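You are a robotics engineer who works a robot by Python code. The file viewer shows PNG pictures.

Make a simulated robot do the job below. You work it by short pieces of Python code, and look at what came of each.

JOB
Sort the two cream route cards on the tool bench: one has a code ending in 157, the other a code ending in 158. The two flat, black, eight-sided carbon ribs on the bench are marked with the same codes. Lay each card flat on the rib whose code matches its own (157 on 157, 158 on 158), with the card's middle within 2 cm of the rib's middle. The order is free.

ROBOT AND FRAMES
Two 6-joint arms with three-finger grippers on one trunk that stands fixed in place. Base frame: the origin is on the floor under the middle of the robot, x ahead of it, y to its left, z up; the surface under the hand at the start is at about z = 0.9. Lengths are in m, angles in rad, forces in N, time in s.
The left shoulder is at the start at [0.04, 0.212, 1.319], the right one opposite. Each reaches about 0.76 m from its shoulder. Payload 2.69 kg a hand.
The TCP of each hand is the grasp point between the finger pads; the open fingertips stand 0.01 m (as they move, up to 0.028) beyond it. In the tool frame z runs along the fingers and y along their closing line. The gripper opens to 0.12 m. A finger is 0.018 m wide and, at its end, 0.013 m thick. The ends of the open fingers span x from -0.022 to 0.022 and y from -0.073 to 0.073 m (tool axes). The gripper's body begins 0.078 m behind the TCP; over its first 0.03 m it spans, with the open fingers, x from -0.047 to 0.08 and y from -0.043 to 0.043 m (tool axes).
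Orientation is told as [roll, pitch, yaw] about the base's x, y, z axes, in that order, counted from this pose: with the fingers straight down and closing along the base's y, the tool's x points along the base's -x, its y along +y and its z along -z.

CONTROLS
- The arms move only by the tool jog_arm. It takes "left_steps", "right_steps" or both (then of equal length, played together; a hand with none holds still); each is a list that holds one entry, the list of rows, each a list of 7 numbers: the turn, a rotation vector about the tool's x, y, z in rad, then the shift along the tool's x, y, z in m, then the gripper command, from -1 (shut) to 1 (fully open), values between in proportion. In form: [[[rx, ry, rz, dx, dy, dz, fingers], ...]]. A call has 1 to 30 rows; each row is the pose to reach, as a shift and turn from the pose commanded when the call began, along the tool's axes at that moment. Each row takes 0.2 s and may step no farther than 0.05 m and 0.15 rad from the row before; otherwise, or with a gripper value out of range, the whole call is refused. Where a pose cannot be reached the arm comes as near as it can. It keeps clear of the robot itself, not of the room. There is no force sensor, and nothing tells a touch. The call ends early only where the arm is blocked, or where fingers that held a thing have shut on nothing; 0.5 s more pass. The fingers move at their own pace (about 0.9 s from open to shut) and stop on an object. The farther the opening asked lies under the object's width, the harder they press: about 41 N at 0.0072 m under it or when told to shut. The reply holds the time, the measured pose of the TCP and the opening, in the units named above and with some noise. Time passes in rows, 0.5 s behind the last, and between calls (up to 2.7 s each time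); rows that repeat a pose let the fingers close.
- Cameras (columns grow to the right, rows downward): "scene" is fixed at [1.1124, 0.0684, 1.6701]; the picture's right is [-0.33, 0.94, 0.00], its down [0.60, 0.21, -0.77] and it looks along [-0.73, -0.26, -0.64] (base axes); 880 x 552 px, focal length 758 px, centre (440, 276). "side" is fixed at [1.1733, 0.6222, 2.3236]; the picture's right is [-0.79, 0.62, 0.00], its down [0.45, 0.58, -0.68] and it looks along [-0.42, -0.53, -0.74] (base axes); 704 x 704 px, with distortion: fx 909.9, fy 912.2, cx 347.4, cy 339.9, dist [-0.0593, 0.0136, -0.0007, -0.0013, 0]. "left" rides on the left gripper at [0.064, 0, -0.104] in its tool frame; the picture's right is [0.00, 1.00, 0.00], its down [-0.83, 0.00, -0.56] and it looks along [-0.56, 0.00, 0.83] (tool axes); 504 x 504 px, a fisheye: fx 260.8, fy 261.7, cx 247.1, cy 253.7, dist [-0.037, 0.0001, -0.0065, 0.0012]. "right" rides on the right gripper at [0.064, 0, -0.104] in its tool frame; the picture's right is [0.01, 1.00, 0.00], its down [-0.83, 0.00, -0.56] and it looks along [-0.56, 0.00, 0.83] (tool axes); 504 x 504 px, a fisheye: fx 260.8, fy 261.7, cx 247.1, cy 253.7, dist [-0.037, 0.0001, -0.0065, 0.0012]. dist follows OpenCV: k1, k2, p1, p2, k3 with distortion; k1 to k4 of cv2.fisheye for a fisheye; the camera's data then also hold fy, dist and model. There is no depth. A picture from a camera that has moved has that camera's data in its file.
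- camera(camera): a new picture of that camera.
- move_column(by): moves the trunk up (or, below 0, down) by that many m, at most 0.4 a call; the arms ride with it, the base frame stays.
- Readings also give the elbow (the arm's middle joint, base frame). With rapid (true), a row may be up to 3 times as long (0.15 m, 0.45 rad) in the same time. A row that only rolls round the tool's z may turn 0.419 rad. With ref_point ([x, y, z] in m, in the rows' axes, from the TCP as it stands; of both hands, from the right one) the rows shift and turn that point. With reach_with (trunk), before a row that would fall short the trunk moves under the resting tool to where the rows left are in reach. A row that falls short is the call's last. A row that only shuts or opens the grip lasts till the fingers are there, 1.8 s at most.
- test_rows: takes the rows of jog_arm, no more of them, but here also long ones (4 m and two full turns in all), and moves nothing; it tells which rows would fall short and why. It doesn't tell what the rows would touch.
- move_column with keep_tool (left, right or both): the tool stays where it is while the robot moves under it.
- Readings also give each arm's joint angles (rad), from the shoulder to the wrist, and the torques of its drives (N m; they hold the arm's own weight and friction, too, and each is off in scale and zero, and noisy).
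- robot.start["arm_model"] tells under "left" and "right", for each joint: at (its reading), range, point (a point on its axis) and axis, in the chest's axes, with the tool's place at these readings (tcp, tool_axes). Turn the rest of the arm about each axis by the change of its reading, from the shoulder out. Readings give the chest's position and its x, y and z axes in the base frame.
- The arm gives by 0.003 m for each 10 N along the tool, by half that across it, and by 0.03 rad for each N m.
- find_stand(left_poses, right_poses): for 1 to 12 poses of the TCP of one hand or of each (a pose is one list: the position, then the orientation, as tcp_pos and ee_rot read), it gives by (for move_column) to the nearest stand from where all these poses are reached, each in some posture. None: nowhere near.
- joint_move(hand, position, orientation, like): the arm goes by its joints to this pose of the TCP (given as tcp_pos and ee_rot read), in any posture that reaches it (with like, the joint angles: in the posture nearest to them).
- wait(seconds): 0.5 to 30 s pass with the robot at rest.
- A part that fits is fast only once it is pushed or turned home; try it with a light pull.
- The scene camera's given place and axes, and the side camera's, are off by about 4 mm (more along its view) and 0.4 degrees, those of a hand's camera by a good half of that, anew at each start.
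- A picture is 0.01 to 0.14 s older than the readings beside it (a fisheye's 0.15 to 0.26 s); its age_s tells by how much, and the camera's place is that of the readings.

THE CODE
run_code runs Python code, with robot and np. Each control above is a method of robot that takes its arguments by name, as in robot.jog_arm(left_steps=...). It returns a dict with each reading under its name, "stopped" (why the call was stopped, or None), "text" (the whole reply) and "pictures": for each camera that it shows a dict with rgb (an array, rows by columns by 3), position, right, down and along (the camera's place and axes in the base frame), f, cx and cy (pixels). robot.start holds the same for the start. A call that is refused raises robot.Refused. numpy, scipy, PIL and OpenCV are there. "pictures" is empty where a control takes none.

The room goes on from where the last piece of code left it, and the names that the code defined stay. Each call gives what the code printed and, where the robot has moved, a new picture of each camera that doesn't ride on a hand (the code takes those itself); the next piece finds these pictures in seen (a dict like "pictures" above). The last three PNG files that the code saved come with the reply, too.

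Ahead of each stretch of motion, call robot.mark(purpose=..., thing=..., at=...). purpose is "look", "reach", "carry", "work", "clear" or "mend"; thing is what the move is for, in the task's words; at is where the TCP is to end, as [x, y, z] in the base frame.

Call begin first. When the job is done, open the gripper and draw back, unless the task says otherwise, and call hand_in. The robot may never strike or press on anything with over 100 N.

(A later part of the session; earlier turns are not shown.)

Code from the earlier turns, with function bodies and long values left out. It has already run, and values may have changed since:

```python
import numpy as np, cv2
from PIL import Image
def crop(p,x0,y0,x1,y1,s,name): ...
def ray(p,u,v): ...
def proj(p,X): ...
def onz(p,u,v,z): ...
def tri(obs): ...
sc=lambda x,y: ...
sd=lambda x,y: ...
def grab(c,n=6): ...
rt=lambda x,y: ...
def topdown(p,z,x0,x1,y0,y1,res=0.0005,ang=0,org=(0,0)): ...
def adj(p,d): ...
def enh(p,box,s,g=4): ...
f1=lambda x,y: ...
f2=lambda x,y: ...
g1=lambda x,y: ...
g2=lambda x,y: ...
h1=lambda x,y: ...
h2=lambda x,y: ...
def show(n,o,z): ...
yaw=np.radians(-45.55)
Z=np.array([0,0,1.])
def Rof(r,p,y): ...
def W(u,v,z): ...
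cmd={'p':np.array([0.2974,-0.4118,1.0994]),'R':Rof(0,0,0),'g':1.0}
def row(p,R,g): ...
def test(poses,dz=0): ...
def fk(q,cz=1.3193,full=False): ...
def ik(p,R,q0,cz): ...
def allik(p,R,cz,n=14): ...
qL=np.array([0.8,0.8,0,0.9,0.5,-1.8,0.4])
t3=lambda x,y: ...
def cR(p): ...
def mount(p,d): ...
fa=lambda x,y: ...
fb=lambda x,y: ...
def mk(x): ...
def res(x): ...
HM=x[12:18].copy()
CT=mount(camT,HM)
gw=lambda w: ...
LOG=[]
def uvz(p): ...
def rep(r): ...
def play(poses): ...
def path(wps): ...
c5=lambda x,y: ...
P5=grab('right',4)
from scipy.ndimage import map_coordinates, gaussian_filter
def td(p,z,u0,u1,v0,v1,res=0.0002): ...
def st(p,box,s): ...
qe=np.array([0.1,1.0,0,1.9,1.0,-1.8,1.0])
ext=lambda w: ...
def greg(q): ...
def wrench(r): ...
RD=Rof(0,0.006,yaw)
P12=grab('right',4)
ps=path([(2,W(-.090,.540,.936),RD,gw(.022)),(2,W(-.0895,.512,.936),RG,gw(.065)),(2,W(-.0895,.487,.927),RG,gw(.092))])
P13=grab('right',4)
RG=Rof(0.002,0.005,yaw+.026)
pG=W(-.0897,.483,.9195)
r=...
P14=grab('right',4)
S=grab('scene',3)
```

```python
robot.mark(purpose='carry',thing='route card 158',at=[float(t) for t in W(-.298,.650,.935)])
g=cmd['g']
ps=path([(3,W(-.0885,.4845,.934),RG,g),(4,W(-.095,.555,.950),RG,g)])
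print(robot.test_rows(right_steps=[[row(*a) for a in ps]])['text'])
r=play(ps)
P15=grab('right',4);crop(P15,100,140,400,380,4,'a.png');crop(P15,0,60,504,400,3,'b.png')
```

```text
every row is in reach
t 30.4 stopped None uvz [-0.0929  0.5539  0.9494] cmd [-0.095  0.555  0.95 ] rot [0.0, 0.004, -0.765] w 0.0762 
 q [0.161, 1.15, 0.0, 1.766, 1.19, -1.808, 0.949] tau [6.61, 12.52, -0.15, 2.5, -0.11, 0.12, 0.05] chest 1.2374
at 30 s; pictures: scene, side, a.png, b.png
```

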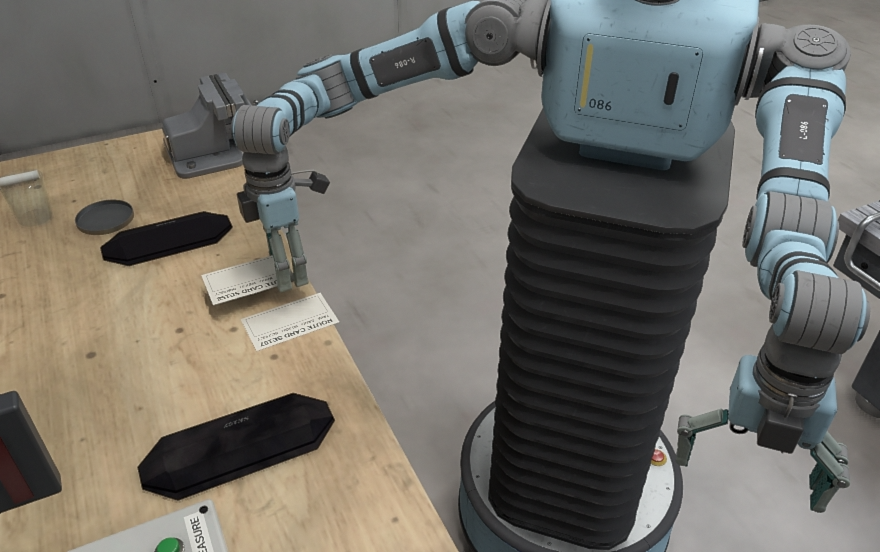

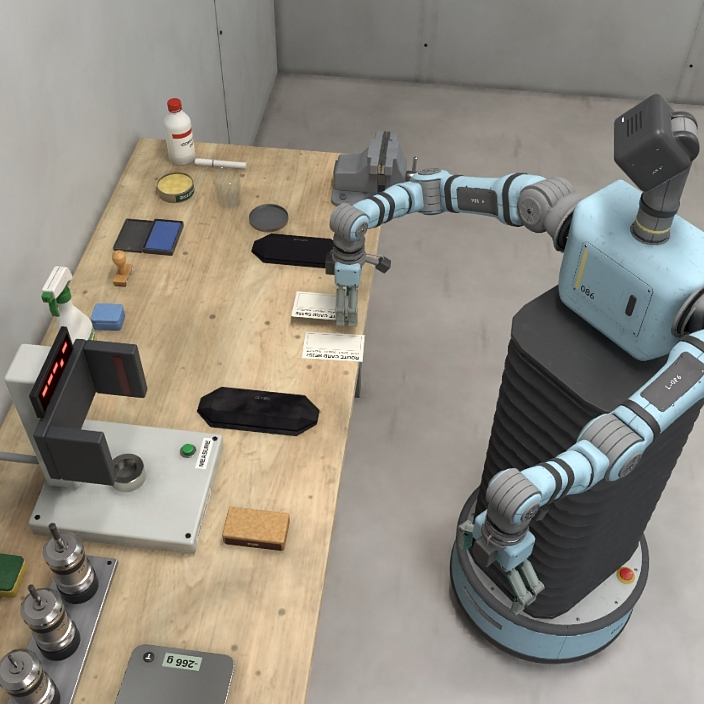

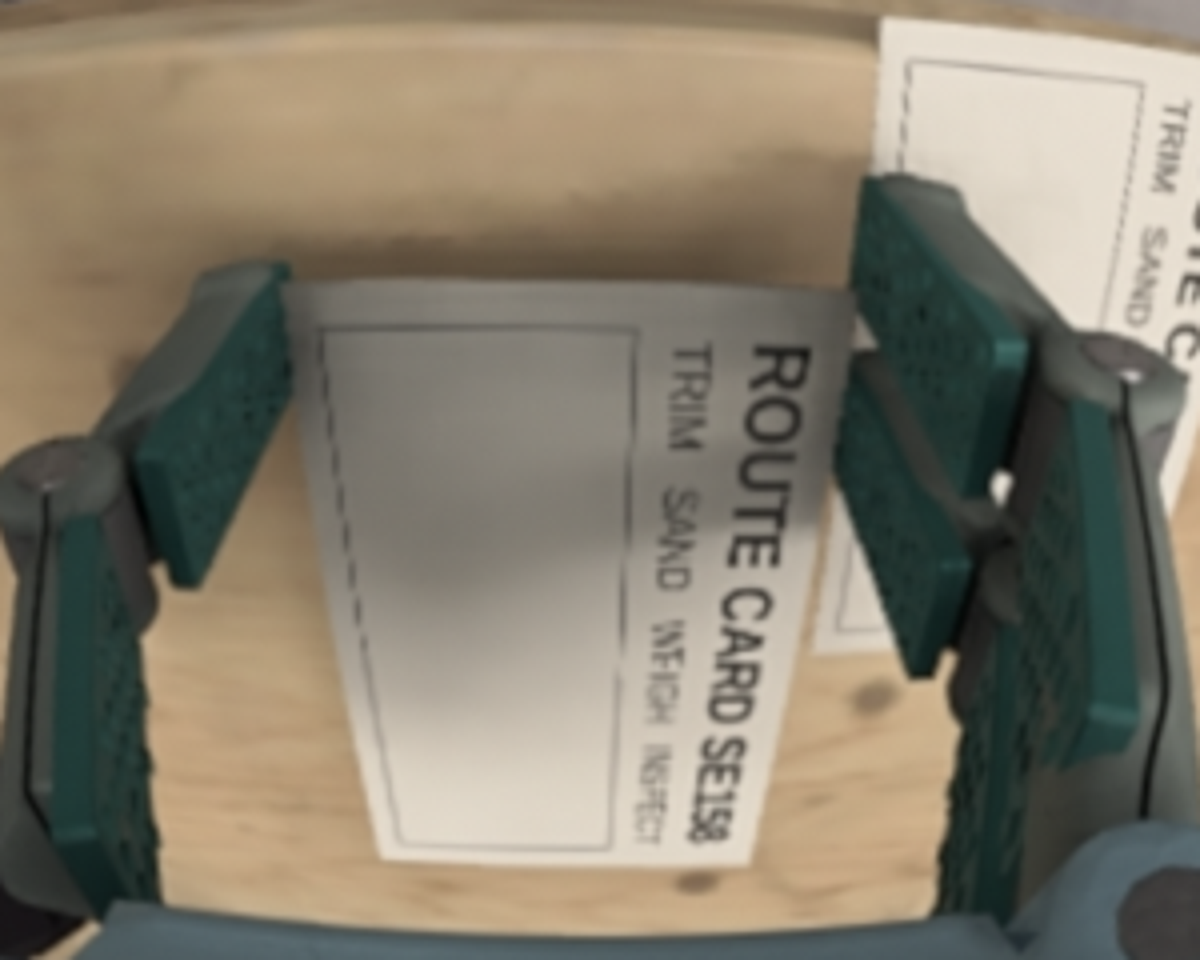

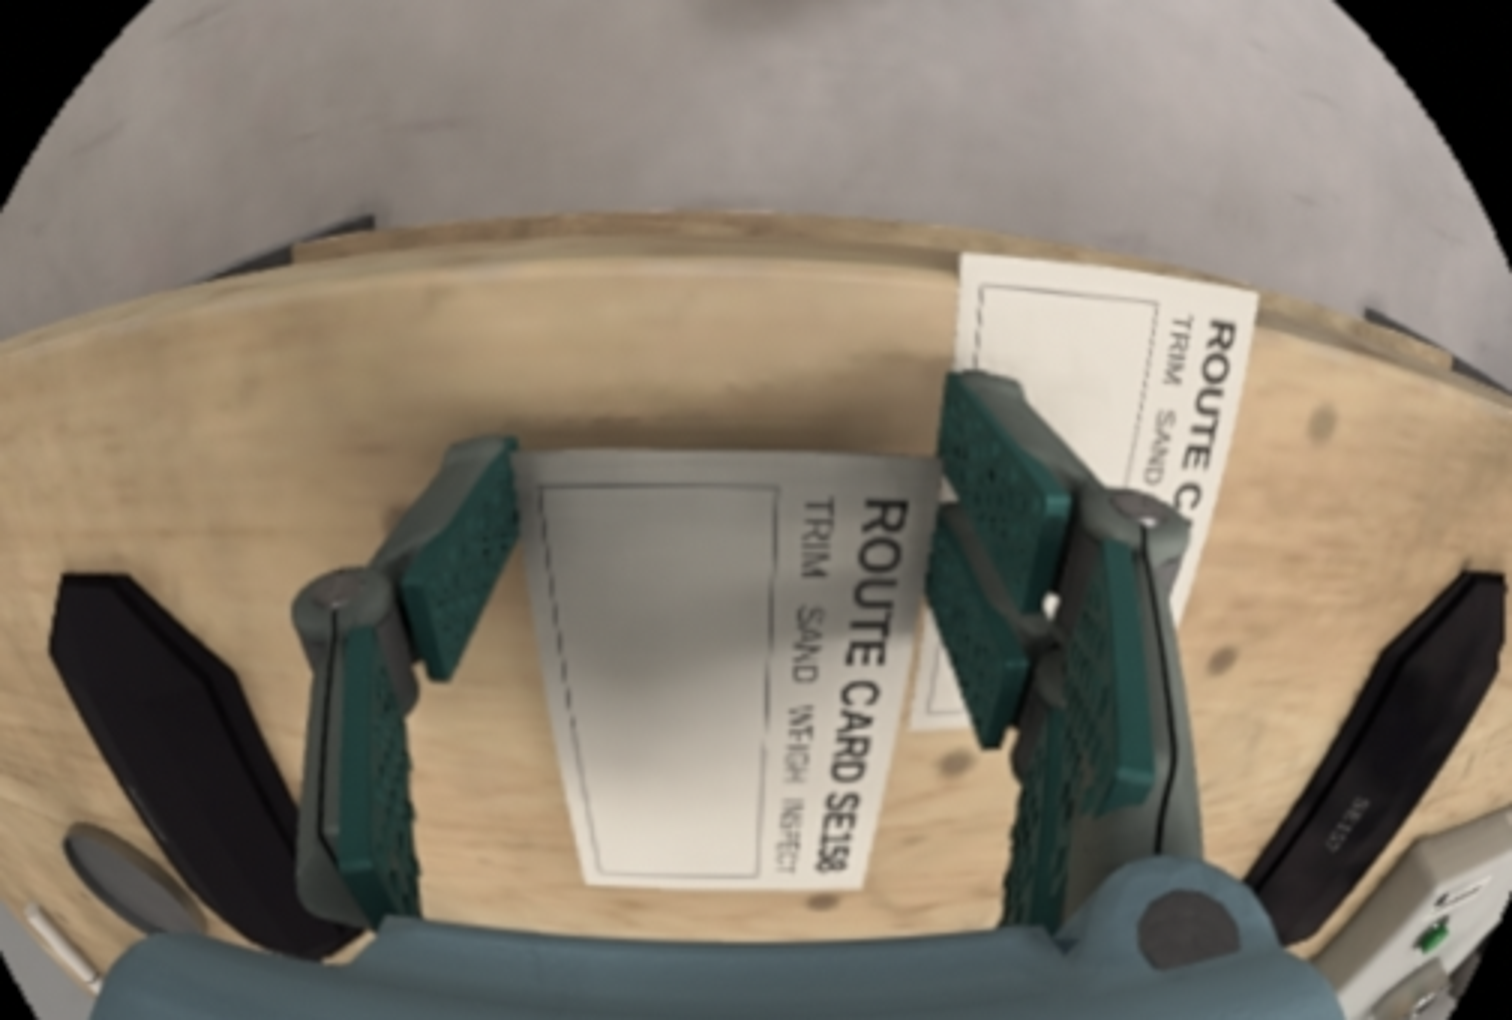

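```python
c4=lambda x,y:(100+x/4-.5,140+y/4-.5)
for zz in [.018,.020,.022]:
    X=np.array([onz(CT,*c4(*uv),zz) for uv in [(283,287),(857,289),(750,865),(380,858)]]);print(zz,X.mean(0),np.linalg.norm(X-np.roll(X,1,0),axis=1))
q15=mount(P15,HM)
for n,uv in [('end+',(128,575)),('end-',(62,574)),('+u near',(233,669)),('-u near',(48,650))]: print(n,uvz(onz(q15,uv[0]/3-.5,60+uv[1]/3-.5,.899)))
q5=mount(P5,HM)
for n,uv in [('+u near',(98,272)),('+u far',(241,685))]: print(n,uvz(onz(q5,uv[0]/3-.5,80+uv[1]/3-.5,.899)))
for n,o in [('+u far',f2(305,1309)),('+u near',f2(1093,1101)),('+u far',g2(225,982)),('+u near',g2(953,1052)),('-u far',h2(891,620)),('-u near',h2(1089,104)),('-u far',g2(317,649)),('-u near',g2(1027,714))]: show('158 '+n,o,.898)
RP=Rof(0,0.003,yaw)
ps=path([(4,W(-.155,.625,.957),RG,g),(3,W(-.24,.648,.956),RP,g),(4,W(-.297,.650,.947),RP,g)])
q=LOG[-1]['right_joint angles']
for p,R,_ in ps:
    q,e=ik(p,R,q,1.2374);print(uvz(p),q,round(e,4))
print(robot.test_rows(right_steps=[[row(*a) for a in ps]])['text'])
```

```text
0.018 [-0.0545 -0.0007  0.018 ] [0.125  0.0739 0.1263 0.0759]
0.02 [-0.0564 -0.0007  0.02  ] [0.1271 0.0752 0.1284 0.0771]
0.022 [-0.0584 -0.0008  0.022 ] [0.1292 0.0764 0.1306 0.0784]
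end+ [-0.276   0.5979  0.899 ]
end- [-0.3141  0.5986  0.899 ]
+u near [-0.2434  0.6311  0.899 ]
-u near [-0.3476  0.6334  0.899 ]
+u near [-0.2454  0.6315  0.899 ]
+u far [-0.2461  0.7778  0.899 ]
158 +u far [ 0.3683 -0.7256  0.898 ] uv -0.2452 0.7759
158 +u near [ 0.2668 -0.6256  0.898 ] uv -0.2476 0.6334
158 +u far [ 0.3676 -0.7261  0.898 ] uv -0.246 0.7757
158 +u near [ 0.2683 -0.6244  0.898 ] uv -0.2457 0.6336
158 -u far [ 0.2991 -0.7966  0.898 ] uv -0.3443 0.7781
158 -u near [ 0.1975 -0.6942  0.898 ] uv -0.3452 0.6339
158 -u far [ 0.2981 -0.7958  0.898 ] uv -0.3445 0.7768
158 -u near [ 0.198  -0.6939  0.898 ] uv -0.3446 0.6339
[-0.1006  0.564   0.9511] [ 0.1741  1.1598  0.      1.7155  1.1927 -1.8025  0.9065] 0.0
[-0.115   0.5848  0.9535] [ 0.2192  1.1606  0.      1.6027  1.1727 -1.8049  0.8004] 0.0
[-0.1344  0.6082  0.9559] [ 0.2822  1.1558  0.      1.4605  1.1341 -1.81    0.6665] 0.0
[-0.155  0.625  0.957] [ 0.3212  1.1643  0.      1.3414  1.1105 -1.7982  0.5542] 0.0
[-0.1816  0.6354  0.9569] [ 0.3042  1.2081  0.      1.2463  1.1376 -1.7512  0.4688] 0.0
[-0.2138  0.6439  0.9565] [ 0.2734  1.2587  0.      1.1384  1.1781 -1.6957  0.3751] 0.0
[-0.24   0.648  0.956] [ 0.2405  1.2977  0.      1.0532  1.2179 -1.6513  0.2969] 0.0
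[-0.2597  0.6489  0.9543] [ 0.1987  1.3287  0.      0.9934  1.2618 -1.611   0.2362] 0.0
[-0.2781  0.6495  0.9512] [ 0.1764  1.3441  0.      0.9264  1.2852 -1.5813  0.1698] 0.0
[-0.2917  0.6499  0.9483] [ 0.1777  1.3457  0.      0.8682  1.2854 -1.5669  0.1137] 0.0
[-0.297  0.65   0.947] [ 0.1836  1.344   0.      0.843   1.2805 -1.5632  0.0898] 0.0
every row is in reach
at 30 s; pictures: scene, side
```

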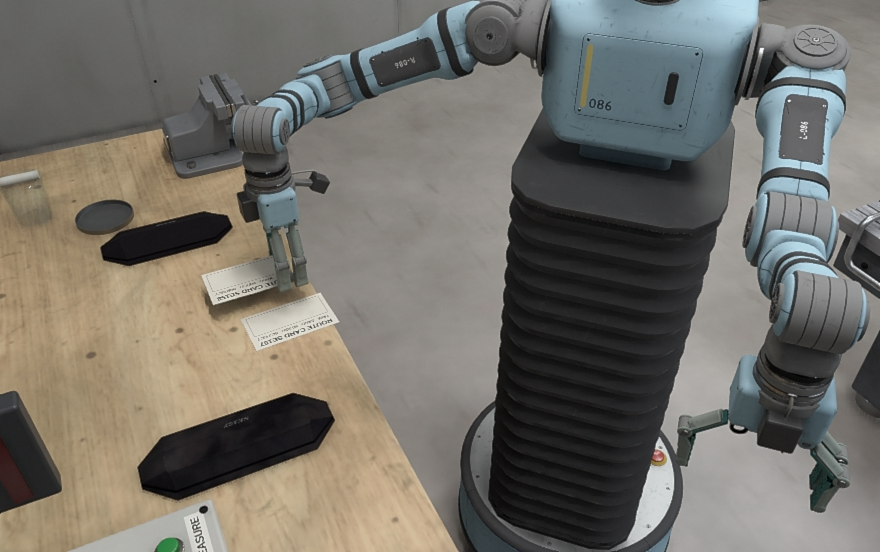

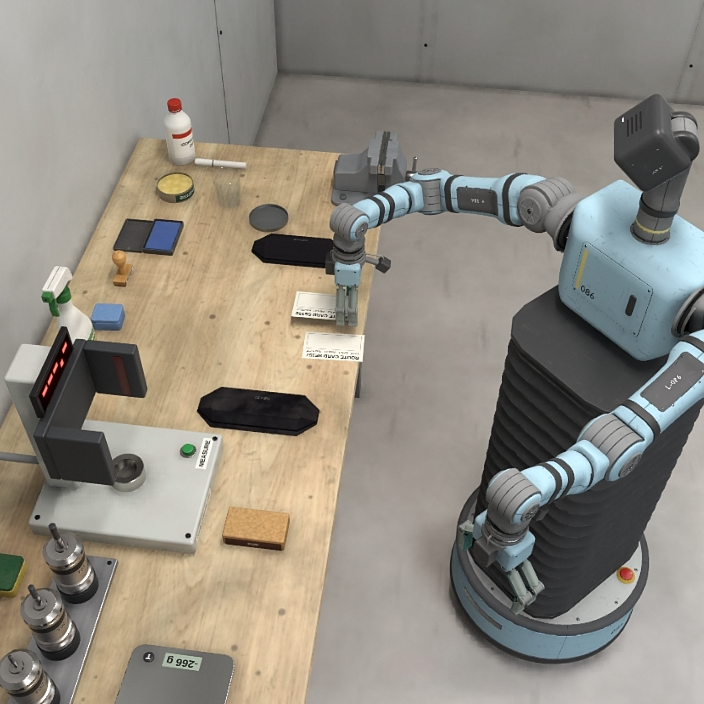

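```python
robot.mark(purpose='carry',thing='route card 158',at=[float(t) for t in W(-.295,.649,.935)])
ps=path([(4,W(-.155,.625,.957),RG,g),(3,W(-.24,.647,.956),RP,g),(4,W(-.2955,.649,.946),RP,g)])
r=play(ps)
P16=grab('right',4);crop(P16,100,80,400,380,4,'a.png')
im=Image.fromarray(td(mount(P16,HM),0.899,-.38,-.21,.57,.83,.00025)).point(lambda v:min(255,int(255*(v/255)**.5)));im.save('b.png')
S=grab('scene',3);crop(S,80,160,260,290,7,'c.png')
```

```text
t 33.0 stopped None uvz [-0.2949  0.6494  0.9448] cmd [-0.2955  0.649   0.946 ] rot [-0.004, 0.005, -0.792] w 0.0762 
 q [0.15, 1.351, 0.0, 0.866, 1.304, -1.548, 0.106] tau [4.61, 17.56, -0.15, 1.53, 0.02, 0.01, 0.02] chest 1.2374
at 33 s; pictures: scene, side, a.png, b.png, c.png
```

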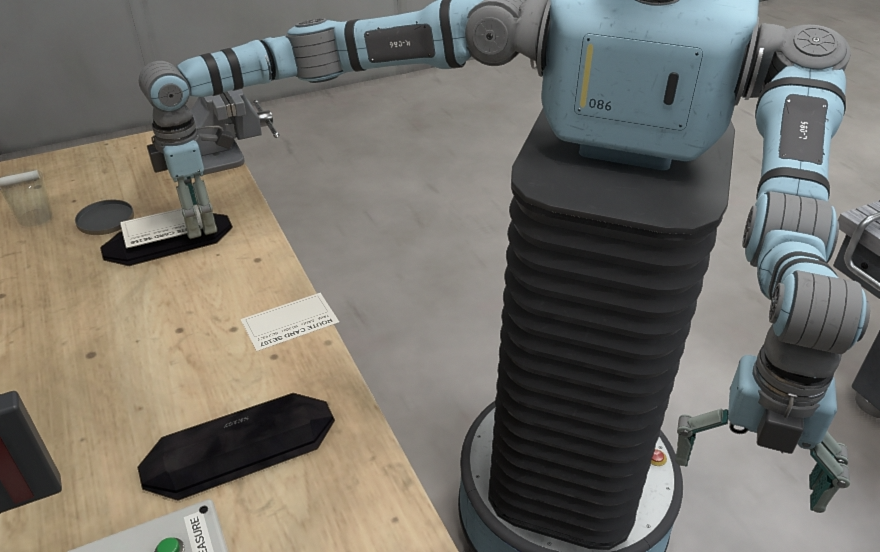

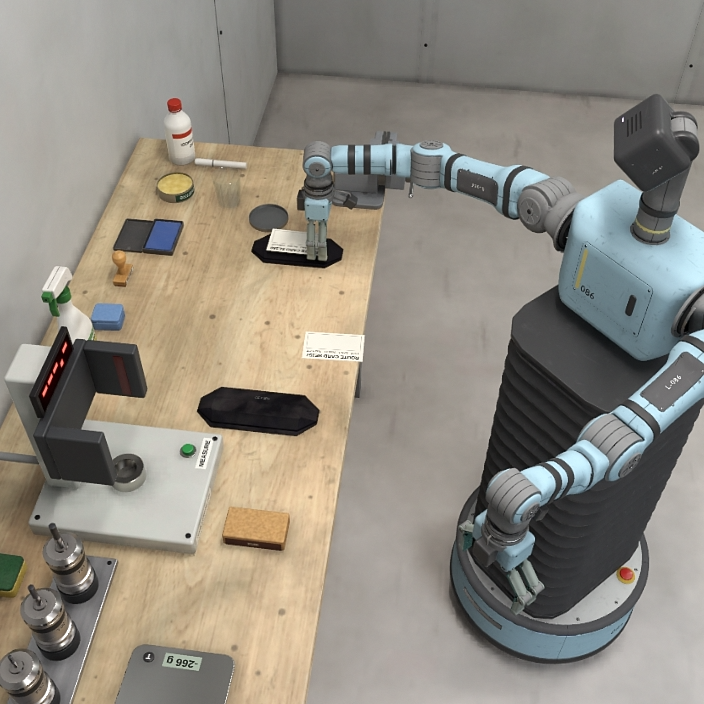

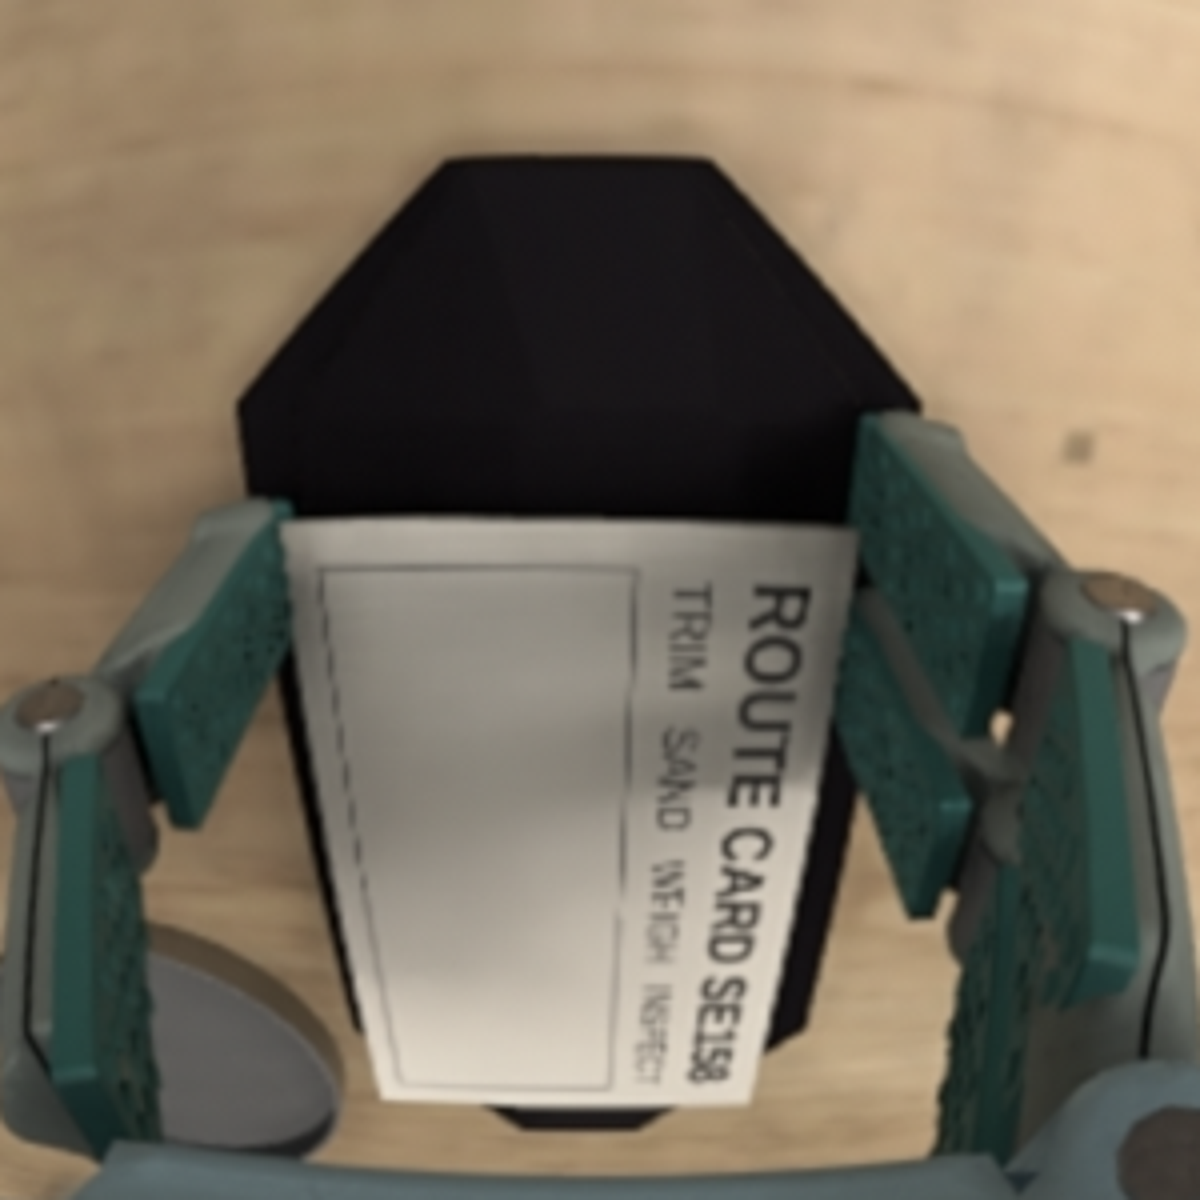

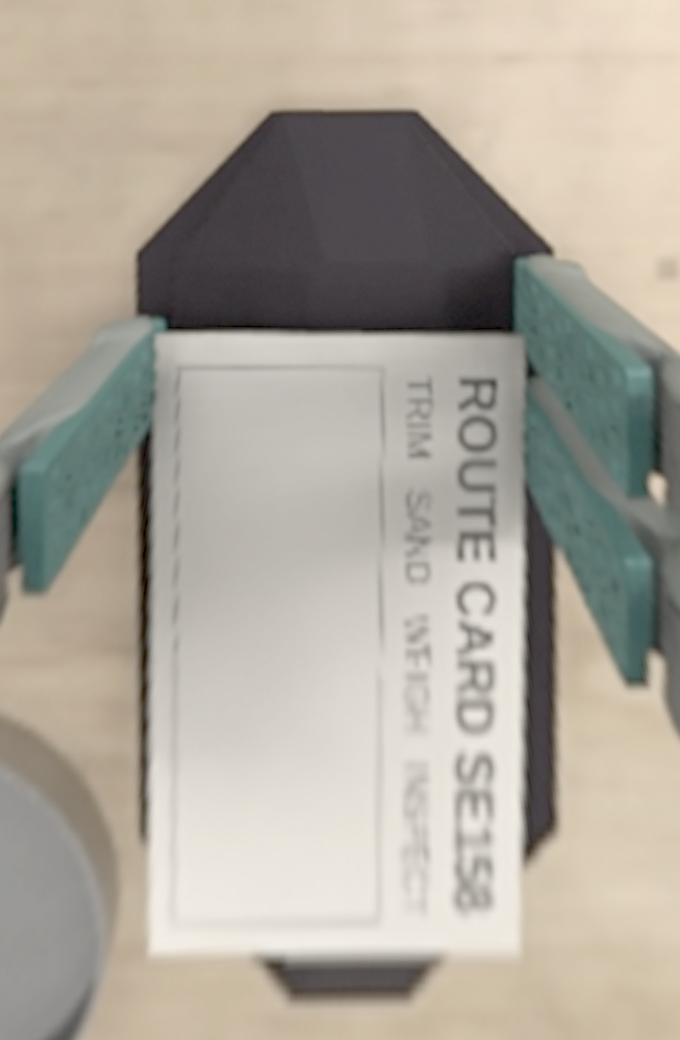

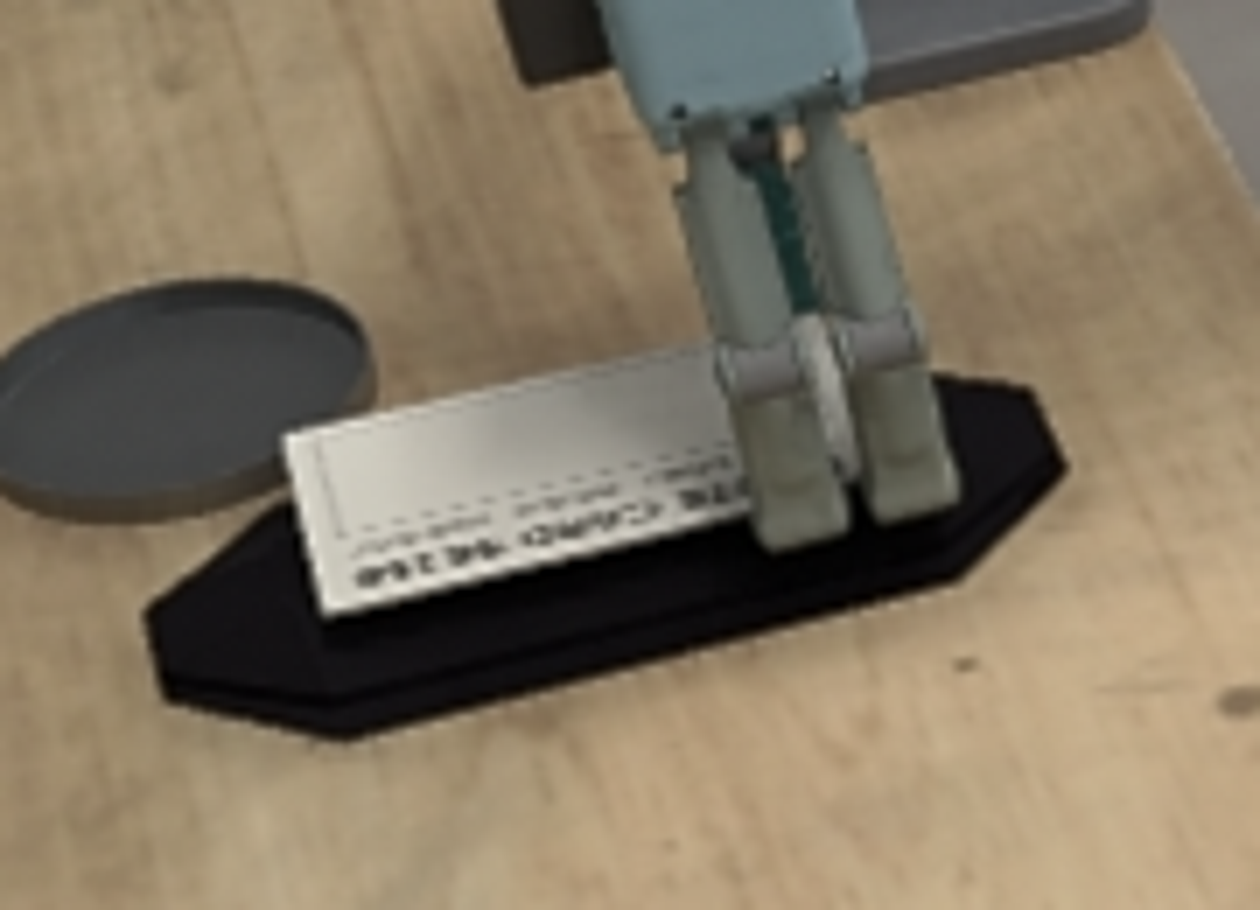

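```python
P16b=grab('right',24)
a=P16b['rgb'][110:220,150:340].astype(float).mean(2);a=gaussian_filter(a,.6)
Image.fromarray(np.clip((a-10)*14,0,255).astype(np.uint8)).resize((190*7,110*7),Image.BICUBIC).save('a.png')
for h in [.013,.016,.019]:
    for n,o in [('158 top -u far',f2(217,1058)),('158 top +u far',f2(250,1133)),('side +u',g2(900,875)),('157 +u',f1(238,523)),('157 -u',f1(205,400))]: show(n,o,.8972+h)
for n,o in [('+u far',f1(288,689)),('+u near',f1(1122,383)),('+u far',g1(186,418)),('+u near',g1(957,501)),('-u far',h1(49,562)),('-u near',h1(536,255))]: show('157 '+n,o,.898)
```

```text
158 top -u far [ 0.3228 -0.7753  0.9102] uv -0.3125 0.7796
158 top +u far [ 0.3401 -0.755   0.9102] uv -0.286 0.7771
side +u [ 0.2541 -0.6601  0.9102] uv -0.2808 0.6491
157 +u [ 0.696  -0.4191  0.9102] uv 0.2034 0.7866
157 -u [ 0.6726 -0.4431  0.9102] uv 0.1698 0.7873
158 top -u far [ 0.3259 -0.772   0.9132] uv -0.308 0.7794
158 top +u far [ 0.3431 -0.7518  0.9132] uv -0.2815 0.7769
side +u [ 0.256  -0.6573  0.9132] uv -0.2776 0.6486
157 +u [ 0.6977 -0.4171  0.9132] uv 0.2059 0.7864
157 -u [ 0.6743 -0.4411  0.9132] uv 0.1724 0.7871
158 top -u far [ 0.329  -0.7687  0.9162] uv -0.3034 0.7792
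158 top +u far [ 0.3461 -0.7485  0.9162] uv -0.2771 0.7767
side +u [ 0.258  -0.6546  0.9162] uv -0.2743 0.648
157 +u [ 0.6993 -0.4152  0.9162] uv 0.2084 0.7861
157 -u [ 0.676  -0.4391  0.9162] uv 0.1751 0.7869
157 +u far [ 0.7194 -0.3947  0.898 ] uv 0.2372 0.7855
157 +u near [ 0.5984 -0.2734  0.898 ] uv 0.2358 0.6142
157 +u far [ 0.7184 -0.3957  0.898 ] uv 0.2357 0.7855
157 +u near [ 0.5982 -0.2748  0.898 ] uv 0.2346 0.6151
157 -u far [ 0.652  -0.4655  0.898 ] uv 0.1395 0.7889
157 -u near [ 0.5304 -0.3436  0.898 ] uv 0.138 0.6167
at 33 s; pictures: a.png
```

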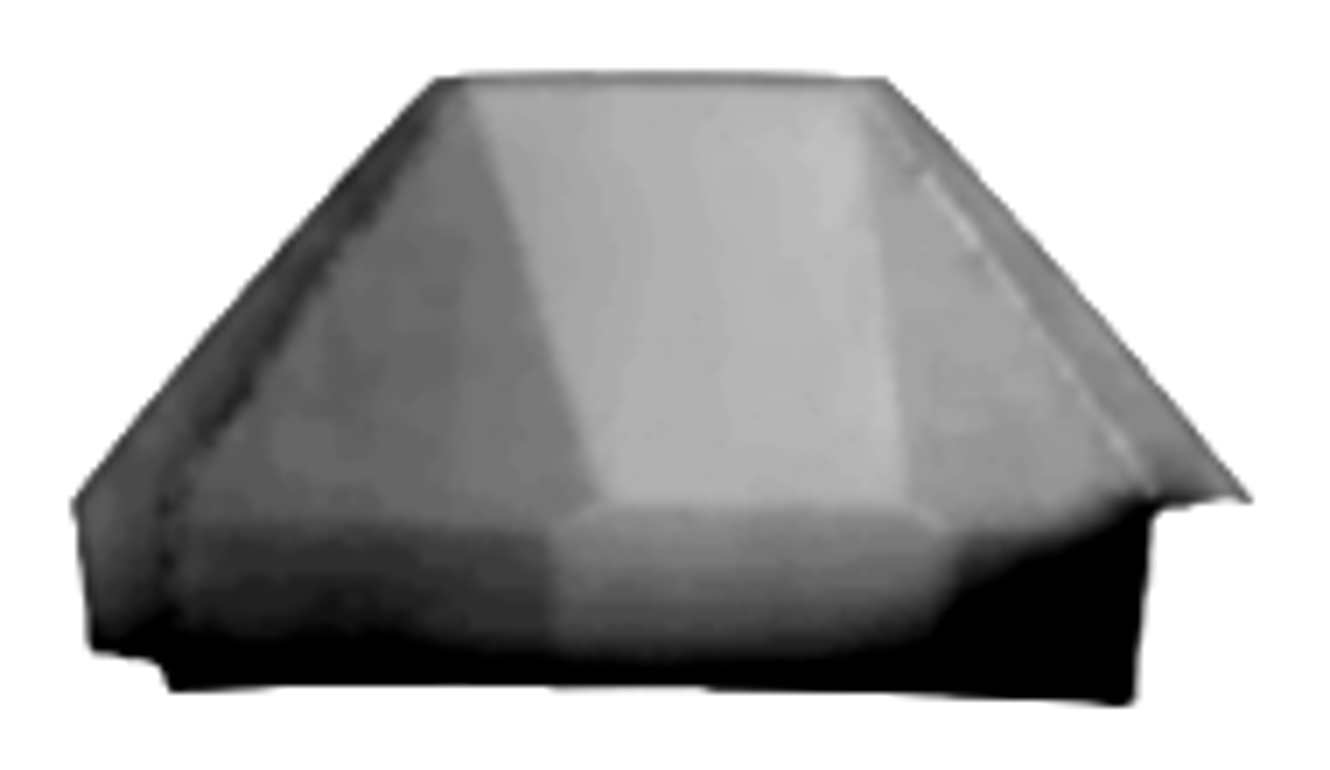

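```python
q16=mount(P16b,HM);e7=lambda x,y:(150+x/7-.5,110+y/7-.5)
print([uvz(onz(q16,*e7(*uv),.899)) for uv in [(72,502),(1252,498)]])
for z in [.915,.917,.919]: print(z,[uvz(onz(q16,*e7(*uv),z)) for uv in [(550,527),(955,533)]])
```

```text
[array([-0.3453,  0.6337,  0.899 ]), array([-0.2427,  0.6325,  0.899 ])]
0.915 [array([-0.3021,  0.632 ,  0.915 ]), array([-0.2714,  0.6319,  0.915 ])]
0.917 [array([-0.3019,  0.6313,  0.917 ]), array([-0.2717,  0.6312,  0.917 ])]
0.919 [array([-0.3018,  0.6306,  0.919 ]), array([-0.272 ,  0.6305,  0.919 ])]
at 33 s; pictures: none, as the robot has not moved
```

```python
pP=W(-.288,.6495,.9395);RP=Rof(0.002,0.002,yaw+.003)
robot.mark(purpose='carry',thing='route card 158',at=[float(t) for t in pP])
r=play(path([(2,W(-.2885,.6495,.9425),RP,g),(2,pP,RP,g)]));print(wrench(r))
robot.mark(purpose='clear',thing='route card 158',at=[float(t) for t in pP+.02*Z])
r=play([(pP,RP,gw(.082)),(pP,RP,gw(.094)),(pP+.005*Z,RP,gw(.094)),(pP+.014*Z,RP,gw(.094)),(pP+.02*Z,RP,gw(.094))])
P17=grab('right',4);crop(P17,100,80,400,380,4,'a.png')
S=grab('scene',3);crop(S,80,160,260,290,7,'c.png')
```

```text
t 34.1 stopped None uvz [-0.2876  0.6496  0.9395] cmd [-0.288   0.6495  0.9395] rot [0.004, 0.001, -0.792] w 0.0762 
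 q [0.159, 1.333, 0.0, 0.878, 1.292, -1.543, 0.122] tau [4.78, 16.49, -0.08, 2.03, -0.12, 0.1, 0.08] chest 1.2374
[-1.3596 -0.411   0.0523  0.0068  0.428   0.0608]
t 36.1 stopped None uvz [-0.2891  0.6504  0.9593] cmd [-0.288   0.6495  0.9595] rot [0.002, -0.001, -0.792] w 0.0942 
 q [0.133, 1.384, 0.0, 0.906, 1.344, -1.56, 0.141] tau [5.45, 16.59, -0.17, 1.34, -0.1, -0.05, 0.0] chest 1.2374
at 36 s; pictures: scene, side, a.png, c.png
```

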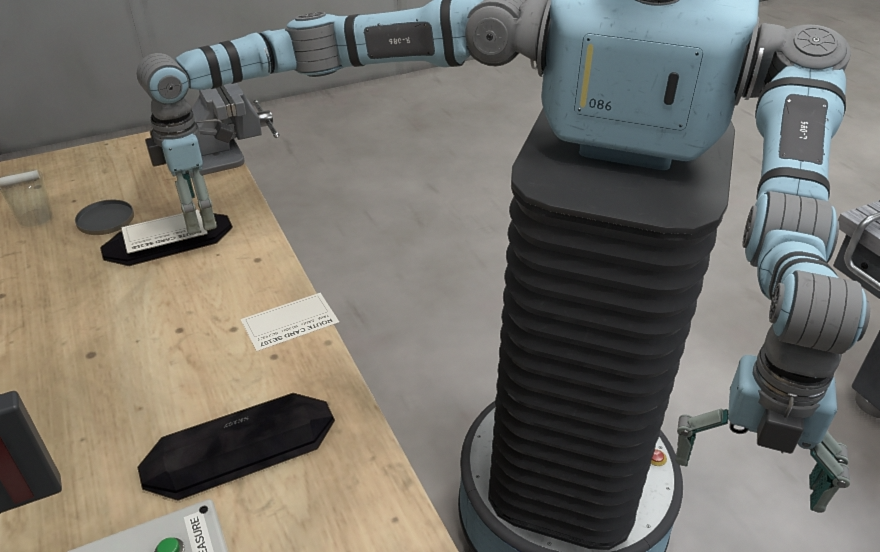

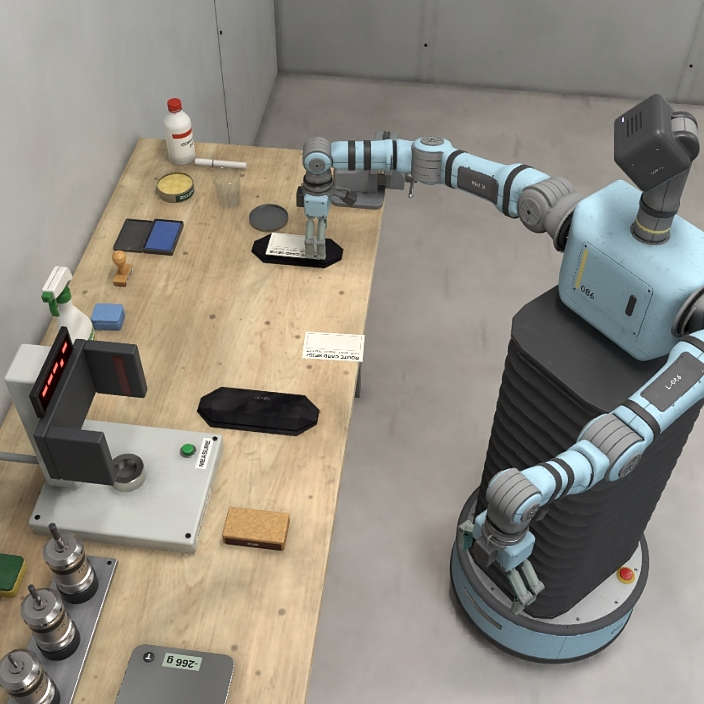

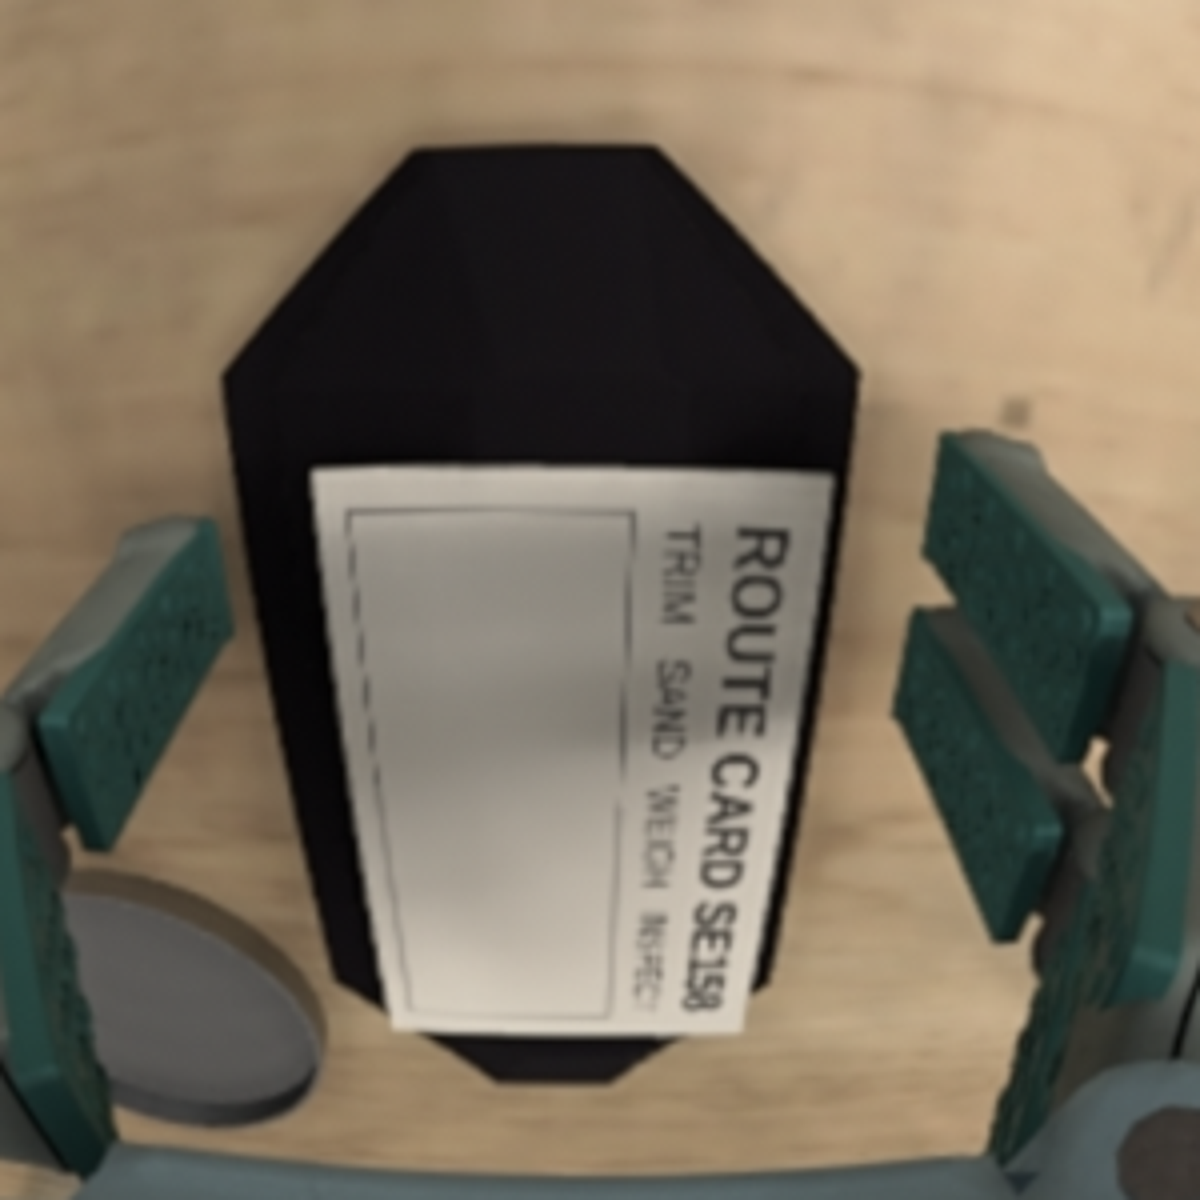

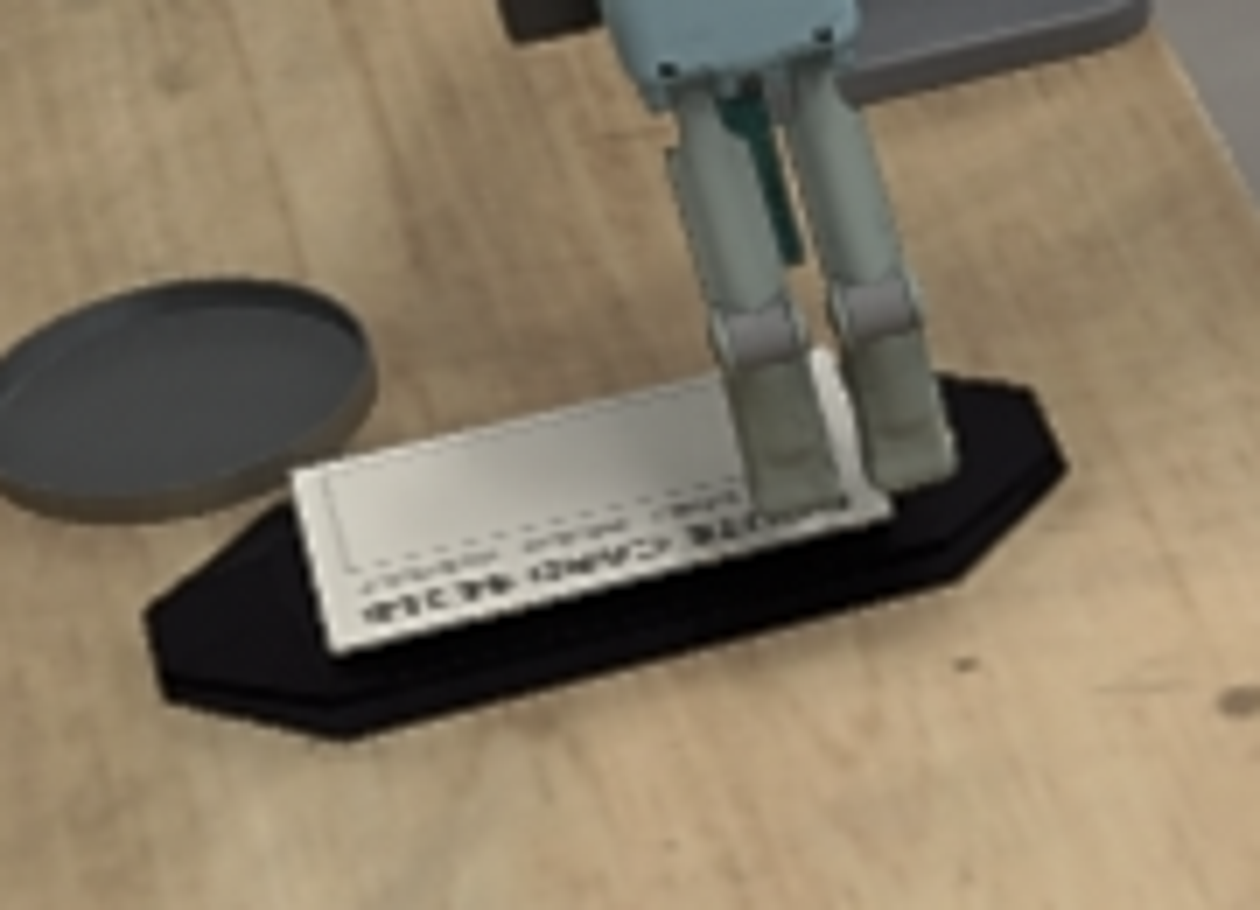

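```python
q17=mount(P17,HM);d4=lambda x,y:(100+x/4-.5,80+y/4-.5)
X=np.array([uvz(onz(q17,*d4(*uv),.9175)) for uv in [(311,468),(835,476),(744,1033),(392,1028)]]);print('card158',X.mean(0),np.linalg.norm(X-np.roll(X,1,0),axis=1))
print('rib158',np.mean([uvz(onz(q17,*d4(*uv),.899)) for uv in [(222,378),(861,373),(771,985),(334,979)]],0))
for cz in [1.2374,1.255,1.265,1.275]:
    print('cz',cz)
    for u,v,z,pit,dy in [(-.015,.592,.936,0,0),(-.015,.592,.927,0,0),(-.06,.55,.927,0,0),(-.05,.487,.93,-.24,.05),(-.05,.487,.917,-.24,.05),(-.05,.50,.94,-.24,.05),(-.03,.56,.955,-.24,.05),(.02,.615,.96,-.24,.05),(.08,.638,.96,-.24,.05),(.19,.64,.95,-.24,0),(.19,.64,.935,-.24,0),(.185,.637,.935,-.24,.08)]:
        q,e=ik(W(u,v,z),Rof(0,pit,yaw+dy),qe if v<.6 else qL,cz);print('   ',u,v,z,pit,q,round(e,4))
```

```text
card158 [-0.2886  0.7081  0.9175] [0.1292 0.0781 0.1294 0.0784]
rib158 [-0.2936  0.7055  0.899 ]
cz 1.2374
    -0.015 0.592 0.936 0 [ 0.5325  0.7274  0.      1.4894  0.7137 -2.0071  0.7412] 0.0087
    -0.015 0.592 0.927 0 [ 0.5355  0.7051  0.      1.4663  0.678  -2.0071  0.7235] 0.0047
    -0.06 0.55 0.927 0 [ 0.2687  0.9265  0.      1.7467  0.9743 -1.9421  0.9459] 0.0
    -0.05 0.487 0.93 -0.24 [-0.0219  0.9913  0.      2.2648  0.8482 -1.8488  1.2744] 0.0
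    -0.05 0.487 0.917 -0.24 [-0.0461  0.9538  0.      2.2442  0.798  -1.8315  1.2426] 0.0
    -0.05 0.5 0.94 -0.24 [ 0.0236  1.0185  0.      2.2249  0.8877 -1.8487  1.2534] 0.0
    -0.03 0.56 0.955 -0.24 [ 0.2963  0.8543  0.      1.9524  0.7599 -1.9749  0.9728] 0.0
    0.02 0.615 0.96 -0.24 [ 0.5959  0.603   0.      1.5997  0.4329 -2.0071  0.6729] 0.0006
    0.08 0.638 0.96 -0.24 [ 0.798   0.4105  0.      1.3129  0.1857 -1.9288  0.5586] 0.0
    0.19 0.64 0.95 -0.24 [ 1.1025  0.1521  0.      0.7144 -0.0788 -1.6319  0.6533] 0.0
    0.19 0.64 0.935 -0.24 [ 1.0903  0.1506  0.      0.6777 -0.0781 -1.5835  0.6595] 0.0
    0.185 0.637 0.935 -0.24 [ 1.0363  0.1648  0.      0.7895 -0.0471 -1.6306  0.5738] 0.0
cz 1.255
    -0.015 0.592 0.936 0 [ 0.5381  0.6847  0.      1.4453  0.6451 -2.0071  0.7082] 0.0008
    -0.015 0.592 0.927 0 [ 0.5275  0.6748  0.      1.4299  0.6313 -1.9864  0.6991] 0.0
    -0.06 0.55 0.927 0 [ 0.2412  0.8993  0.      1.7221  0.9351 -1.9043  0.9204] 0.0
    -0.05 0.487 0.93 -0.24 [-0.054   0.9404  0.      2.2363  0.7806 -1.8251  1.231 ] 0.0
    -0.05 0.487 0.917 -0.24 [-0.0745  0.9021  0.      2.2124  0.7321 -1.8057  1.1976] 0.0
    -0.05 0.5 0.94 -0.24 [-0.0102  0.9716  0.      2.1997  0.8232 -1.8242  1.2156] 0.0
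    -0.03 0.56 0.955 -0.24 [ 0.2574  0.8324  0.      1.933   0.7223 -1.9286  0.955 ] 0.0
    0.02 0.615 0.96 -0.24 [ 0.5627  0.5916  0.      1.5808  0.4191 -1.9596  0.6699] 0.0
    0.08 0.638 0.96 -0.24 [ 0.7679  0.4055  0.      1.2926  0.1853 -1.8794  0.5627] 0.0
    0.19 0.64 0.95 -0.24 [ 1.0887  0.1503  0.      0.6703 -0.0781 -1.5745  0.6606] 0.0
    0.19 0.64 0.935 -0.24 [ 1.0826  0.1485  0.      0.6208 -0.0786 -1.5194  0.6669] 0.0
    0.185 0.637 0.935 -0.24 [ 1.0231  0.1625  0.      0.7438 -0.047  -1.572   0.5797] 0.0
cz 1.265
    -0.015 0.592 0.936 0 [ 0.526   0.6739  0.      1.4283  0.6302 -1.9836  0.6983] 0.0
    -0.015 0.592 0.927 0 [ 0.5135  0.666   0.      1.4129  0.6203 -1.9579  0.6901] 0.0
    -0.06 0.55 0.927 0 [ 0.2277  0.8827  0.      1.7061  0.9123 -1.8831  0.9049] 0.0
    -0.05 0.487 0.93 -0.24 [-0.07    0.9109  0.      2.2181  0.7432 -1.8104  1.2054] 0.0
    -0.05 0.487 0.917 -0.24 [-0.0887  0.8727  0.      2.1924  0.6961 -1.7895  1.1716] 0.0
    -0.05 0.5 0.94 -0.24 [-0.0271  0.9439  0.      2.1833  0.7871 -1.8096  1.1928] 0.0
    -0.03 0.56 0.955 -0.24 [ 0.2374  0.8185  0.      1.92    0.7003 -1.9026  0.9437] 0.0
    0.02 0.615 0.96 -0.24 [ 0.5442  0.5854  0.      1.5684  0.4121 -1.93    0.6679] 0.0
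    0.08 0.638 0.96 -0.24 [ 0.7521  0.4021  0.      1.2788  0.1843 -1.8503  0.5643] 0.0
    0.19 0.64 0.95 -0.24 [ 1.0839  0.1491  0.      0.6387 -0.0783 -1.5385  0.6648] 0.0
    0.19 0.64 0.935 -0.24 [ 1.0825  0.1471  0.      0.5796 -0.0797 -1.4782  0.6713] 0.0
    0.185 0.637 0.935 -0.24 [ 1.0183  0.161   0.      0.7121 -0.0474 -1.5357  0.583 ] 0.0
cz 1.275
    -0.015 0.592 0.936 0 [ 0.5121  0.6651  0.      1.4111  0.6192 -1.9551  0.6891] 0.0
    -0.015 0.592 0.927 0 [ 0.5008  0.6567  0.      1.3942  0.6089 -1.9292  0.6804] 0.0
    -0.06 0.55 0.927 0 [ 0.2157  0.8655  0.      1.6887  0.8892 -1.862   0.8888] 0.0
    -0.05 0.487 0.93 -0.24 [-0.0846  0.8815  0.      2.1985  0.7068 -1.7945  1.1794] 0.0
    -0.05 0.487 0.917 -0.24 [-0.1014  0.8435  0.      2.1711  0.6611 -1.7719  1.1455] 0.0
    -0.05 0.5 0.94 -0.24 [-0.0425  0.9159  0.      2.1656  0.7516 -1.7943  1.1693] 0.0
    -0.03 0.56 0.955 -0.24 [ 0.219   0.8036  0.      1.9056  0.6781 -1.8769  0.9318] 0.0
    0.02 0.615 0.96 -0.24 [ 0.5268  0.5787  0.      1.5545  0.4046 -1.9001  0.6653] 0.0
    0.08 0.638 0.96 -0.24 [ 0.7375  0.3984  0.      1.2633  0.1828 -1.8205  0.5655] 0.0
    0.19 0.64 0.95 -0.24 [ 1.0821  0.1478  0.      0.6012 -0.0791 -1.4993  0.6691] 0.0
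    0.19 0.64 0.935 -0.24 [ 1.0868  0.1456  0.      0.5289 -0.0816 -1.4321  0.676 ] 0.0
    0.185 0.637 0.935 -0.24 [ 1.016   0.1595  0.      0.6753 -0.0483 -1.4968  0.5863] 0.0
at 36 s; pictures: none, as the robot has not moved
```

```python
robot.mark(purpose='reach',thing='route card 157',at=[float(t) for t in W(-.010,.594,.928)])
r=robot.move_column(by=0.027);cmd['p']=cmd['p']+0.027*Z;rep(r)
RD=Rof(0,0.005,yaw+.055)
ps=path([(4,W(-.15,.628,.972),RD,gw(.04)),(4,W(-.010,.594,.936),RD,gw(.022))])
print(robot.test_rows(right_steps=[[row(*a) for a in ps]])['text'])
r=play(ps)
P18=grab('right',4)
Image.fromarray(td(mount(P18,HM),0.8975,-.12,.08,.44,.72,.0003)).save('b.png')
```

```text
t 37.1 stopped None uvz [-0.2879  0.6504  0.9851] cmd [-0.288   0.6495  0.9865] rot [0.002, 0.001, -0.792] w 0.0942 
 q [0.129, 1.384, 0.0, 0.911, 1.347, -1.56, 0.147] tau [5.4, 17.45, -0.14, 1.64, 0.05, -0.08, 0.04] chest 1.2661
every row is in reach
t 39.3 stopped None uvz [-0.0102  0.594   0.9366] cmd [-0.01   0.594  0.936] rot [-0.001, 0.005, -0.743] w 0.0209 
 q [0.552, 0.654, 0.0, 1.4, 0.606, -1.988, 0.632] tau [10.34, 8.94, -0.23, 4.38, -0.03, 0.11, 0.08] chest 1.266
at 39 s; pictures: scene, side, b.png
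```

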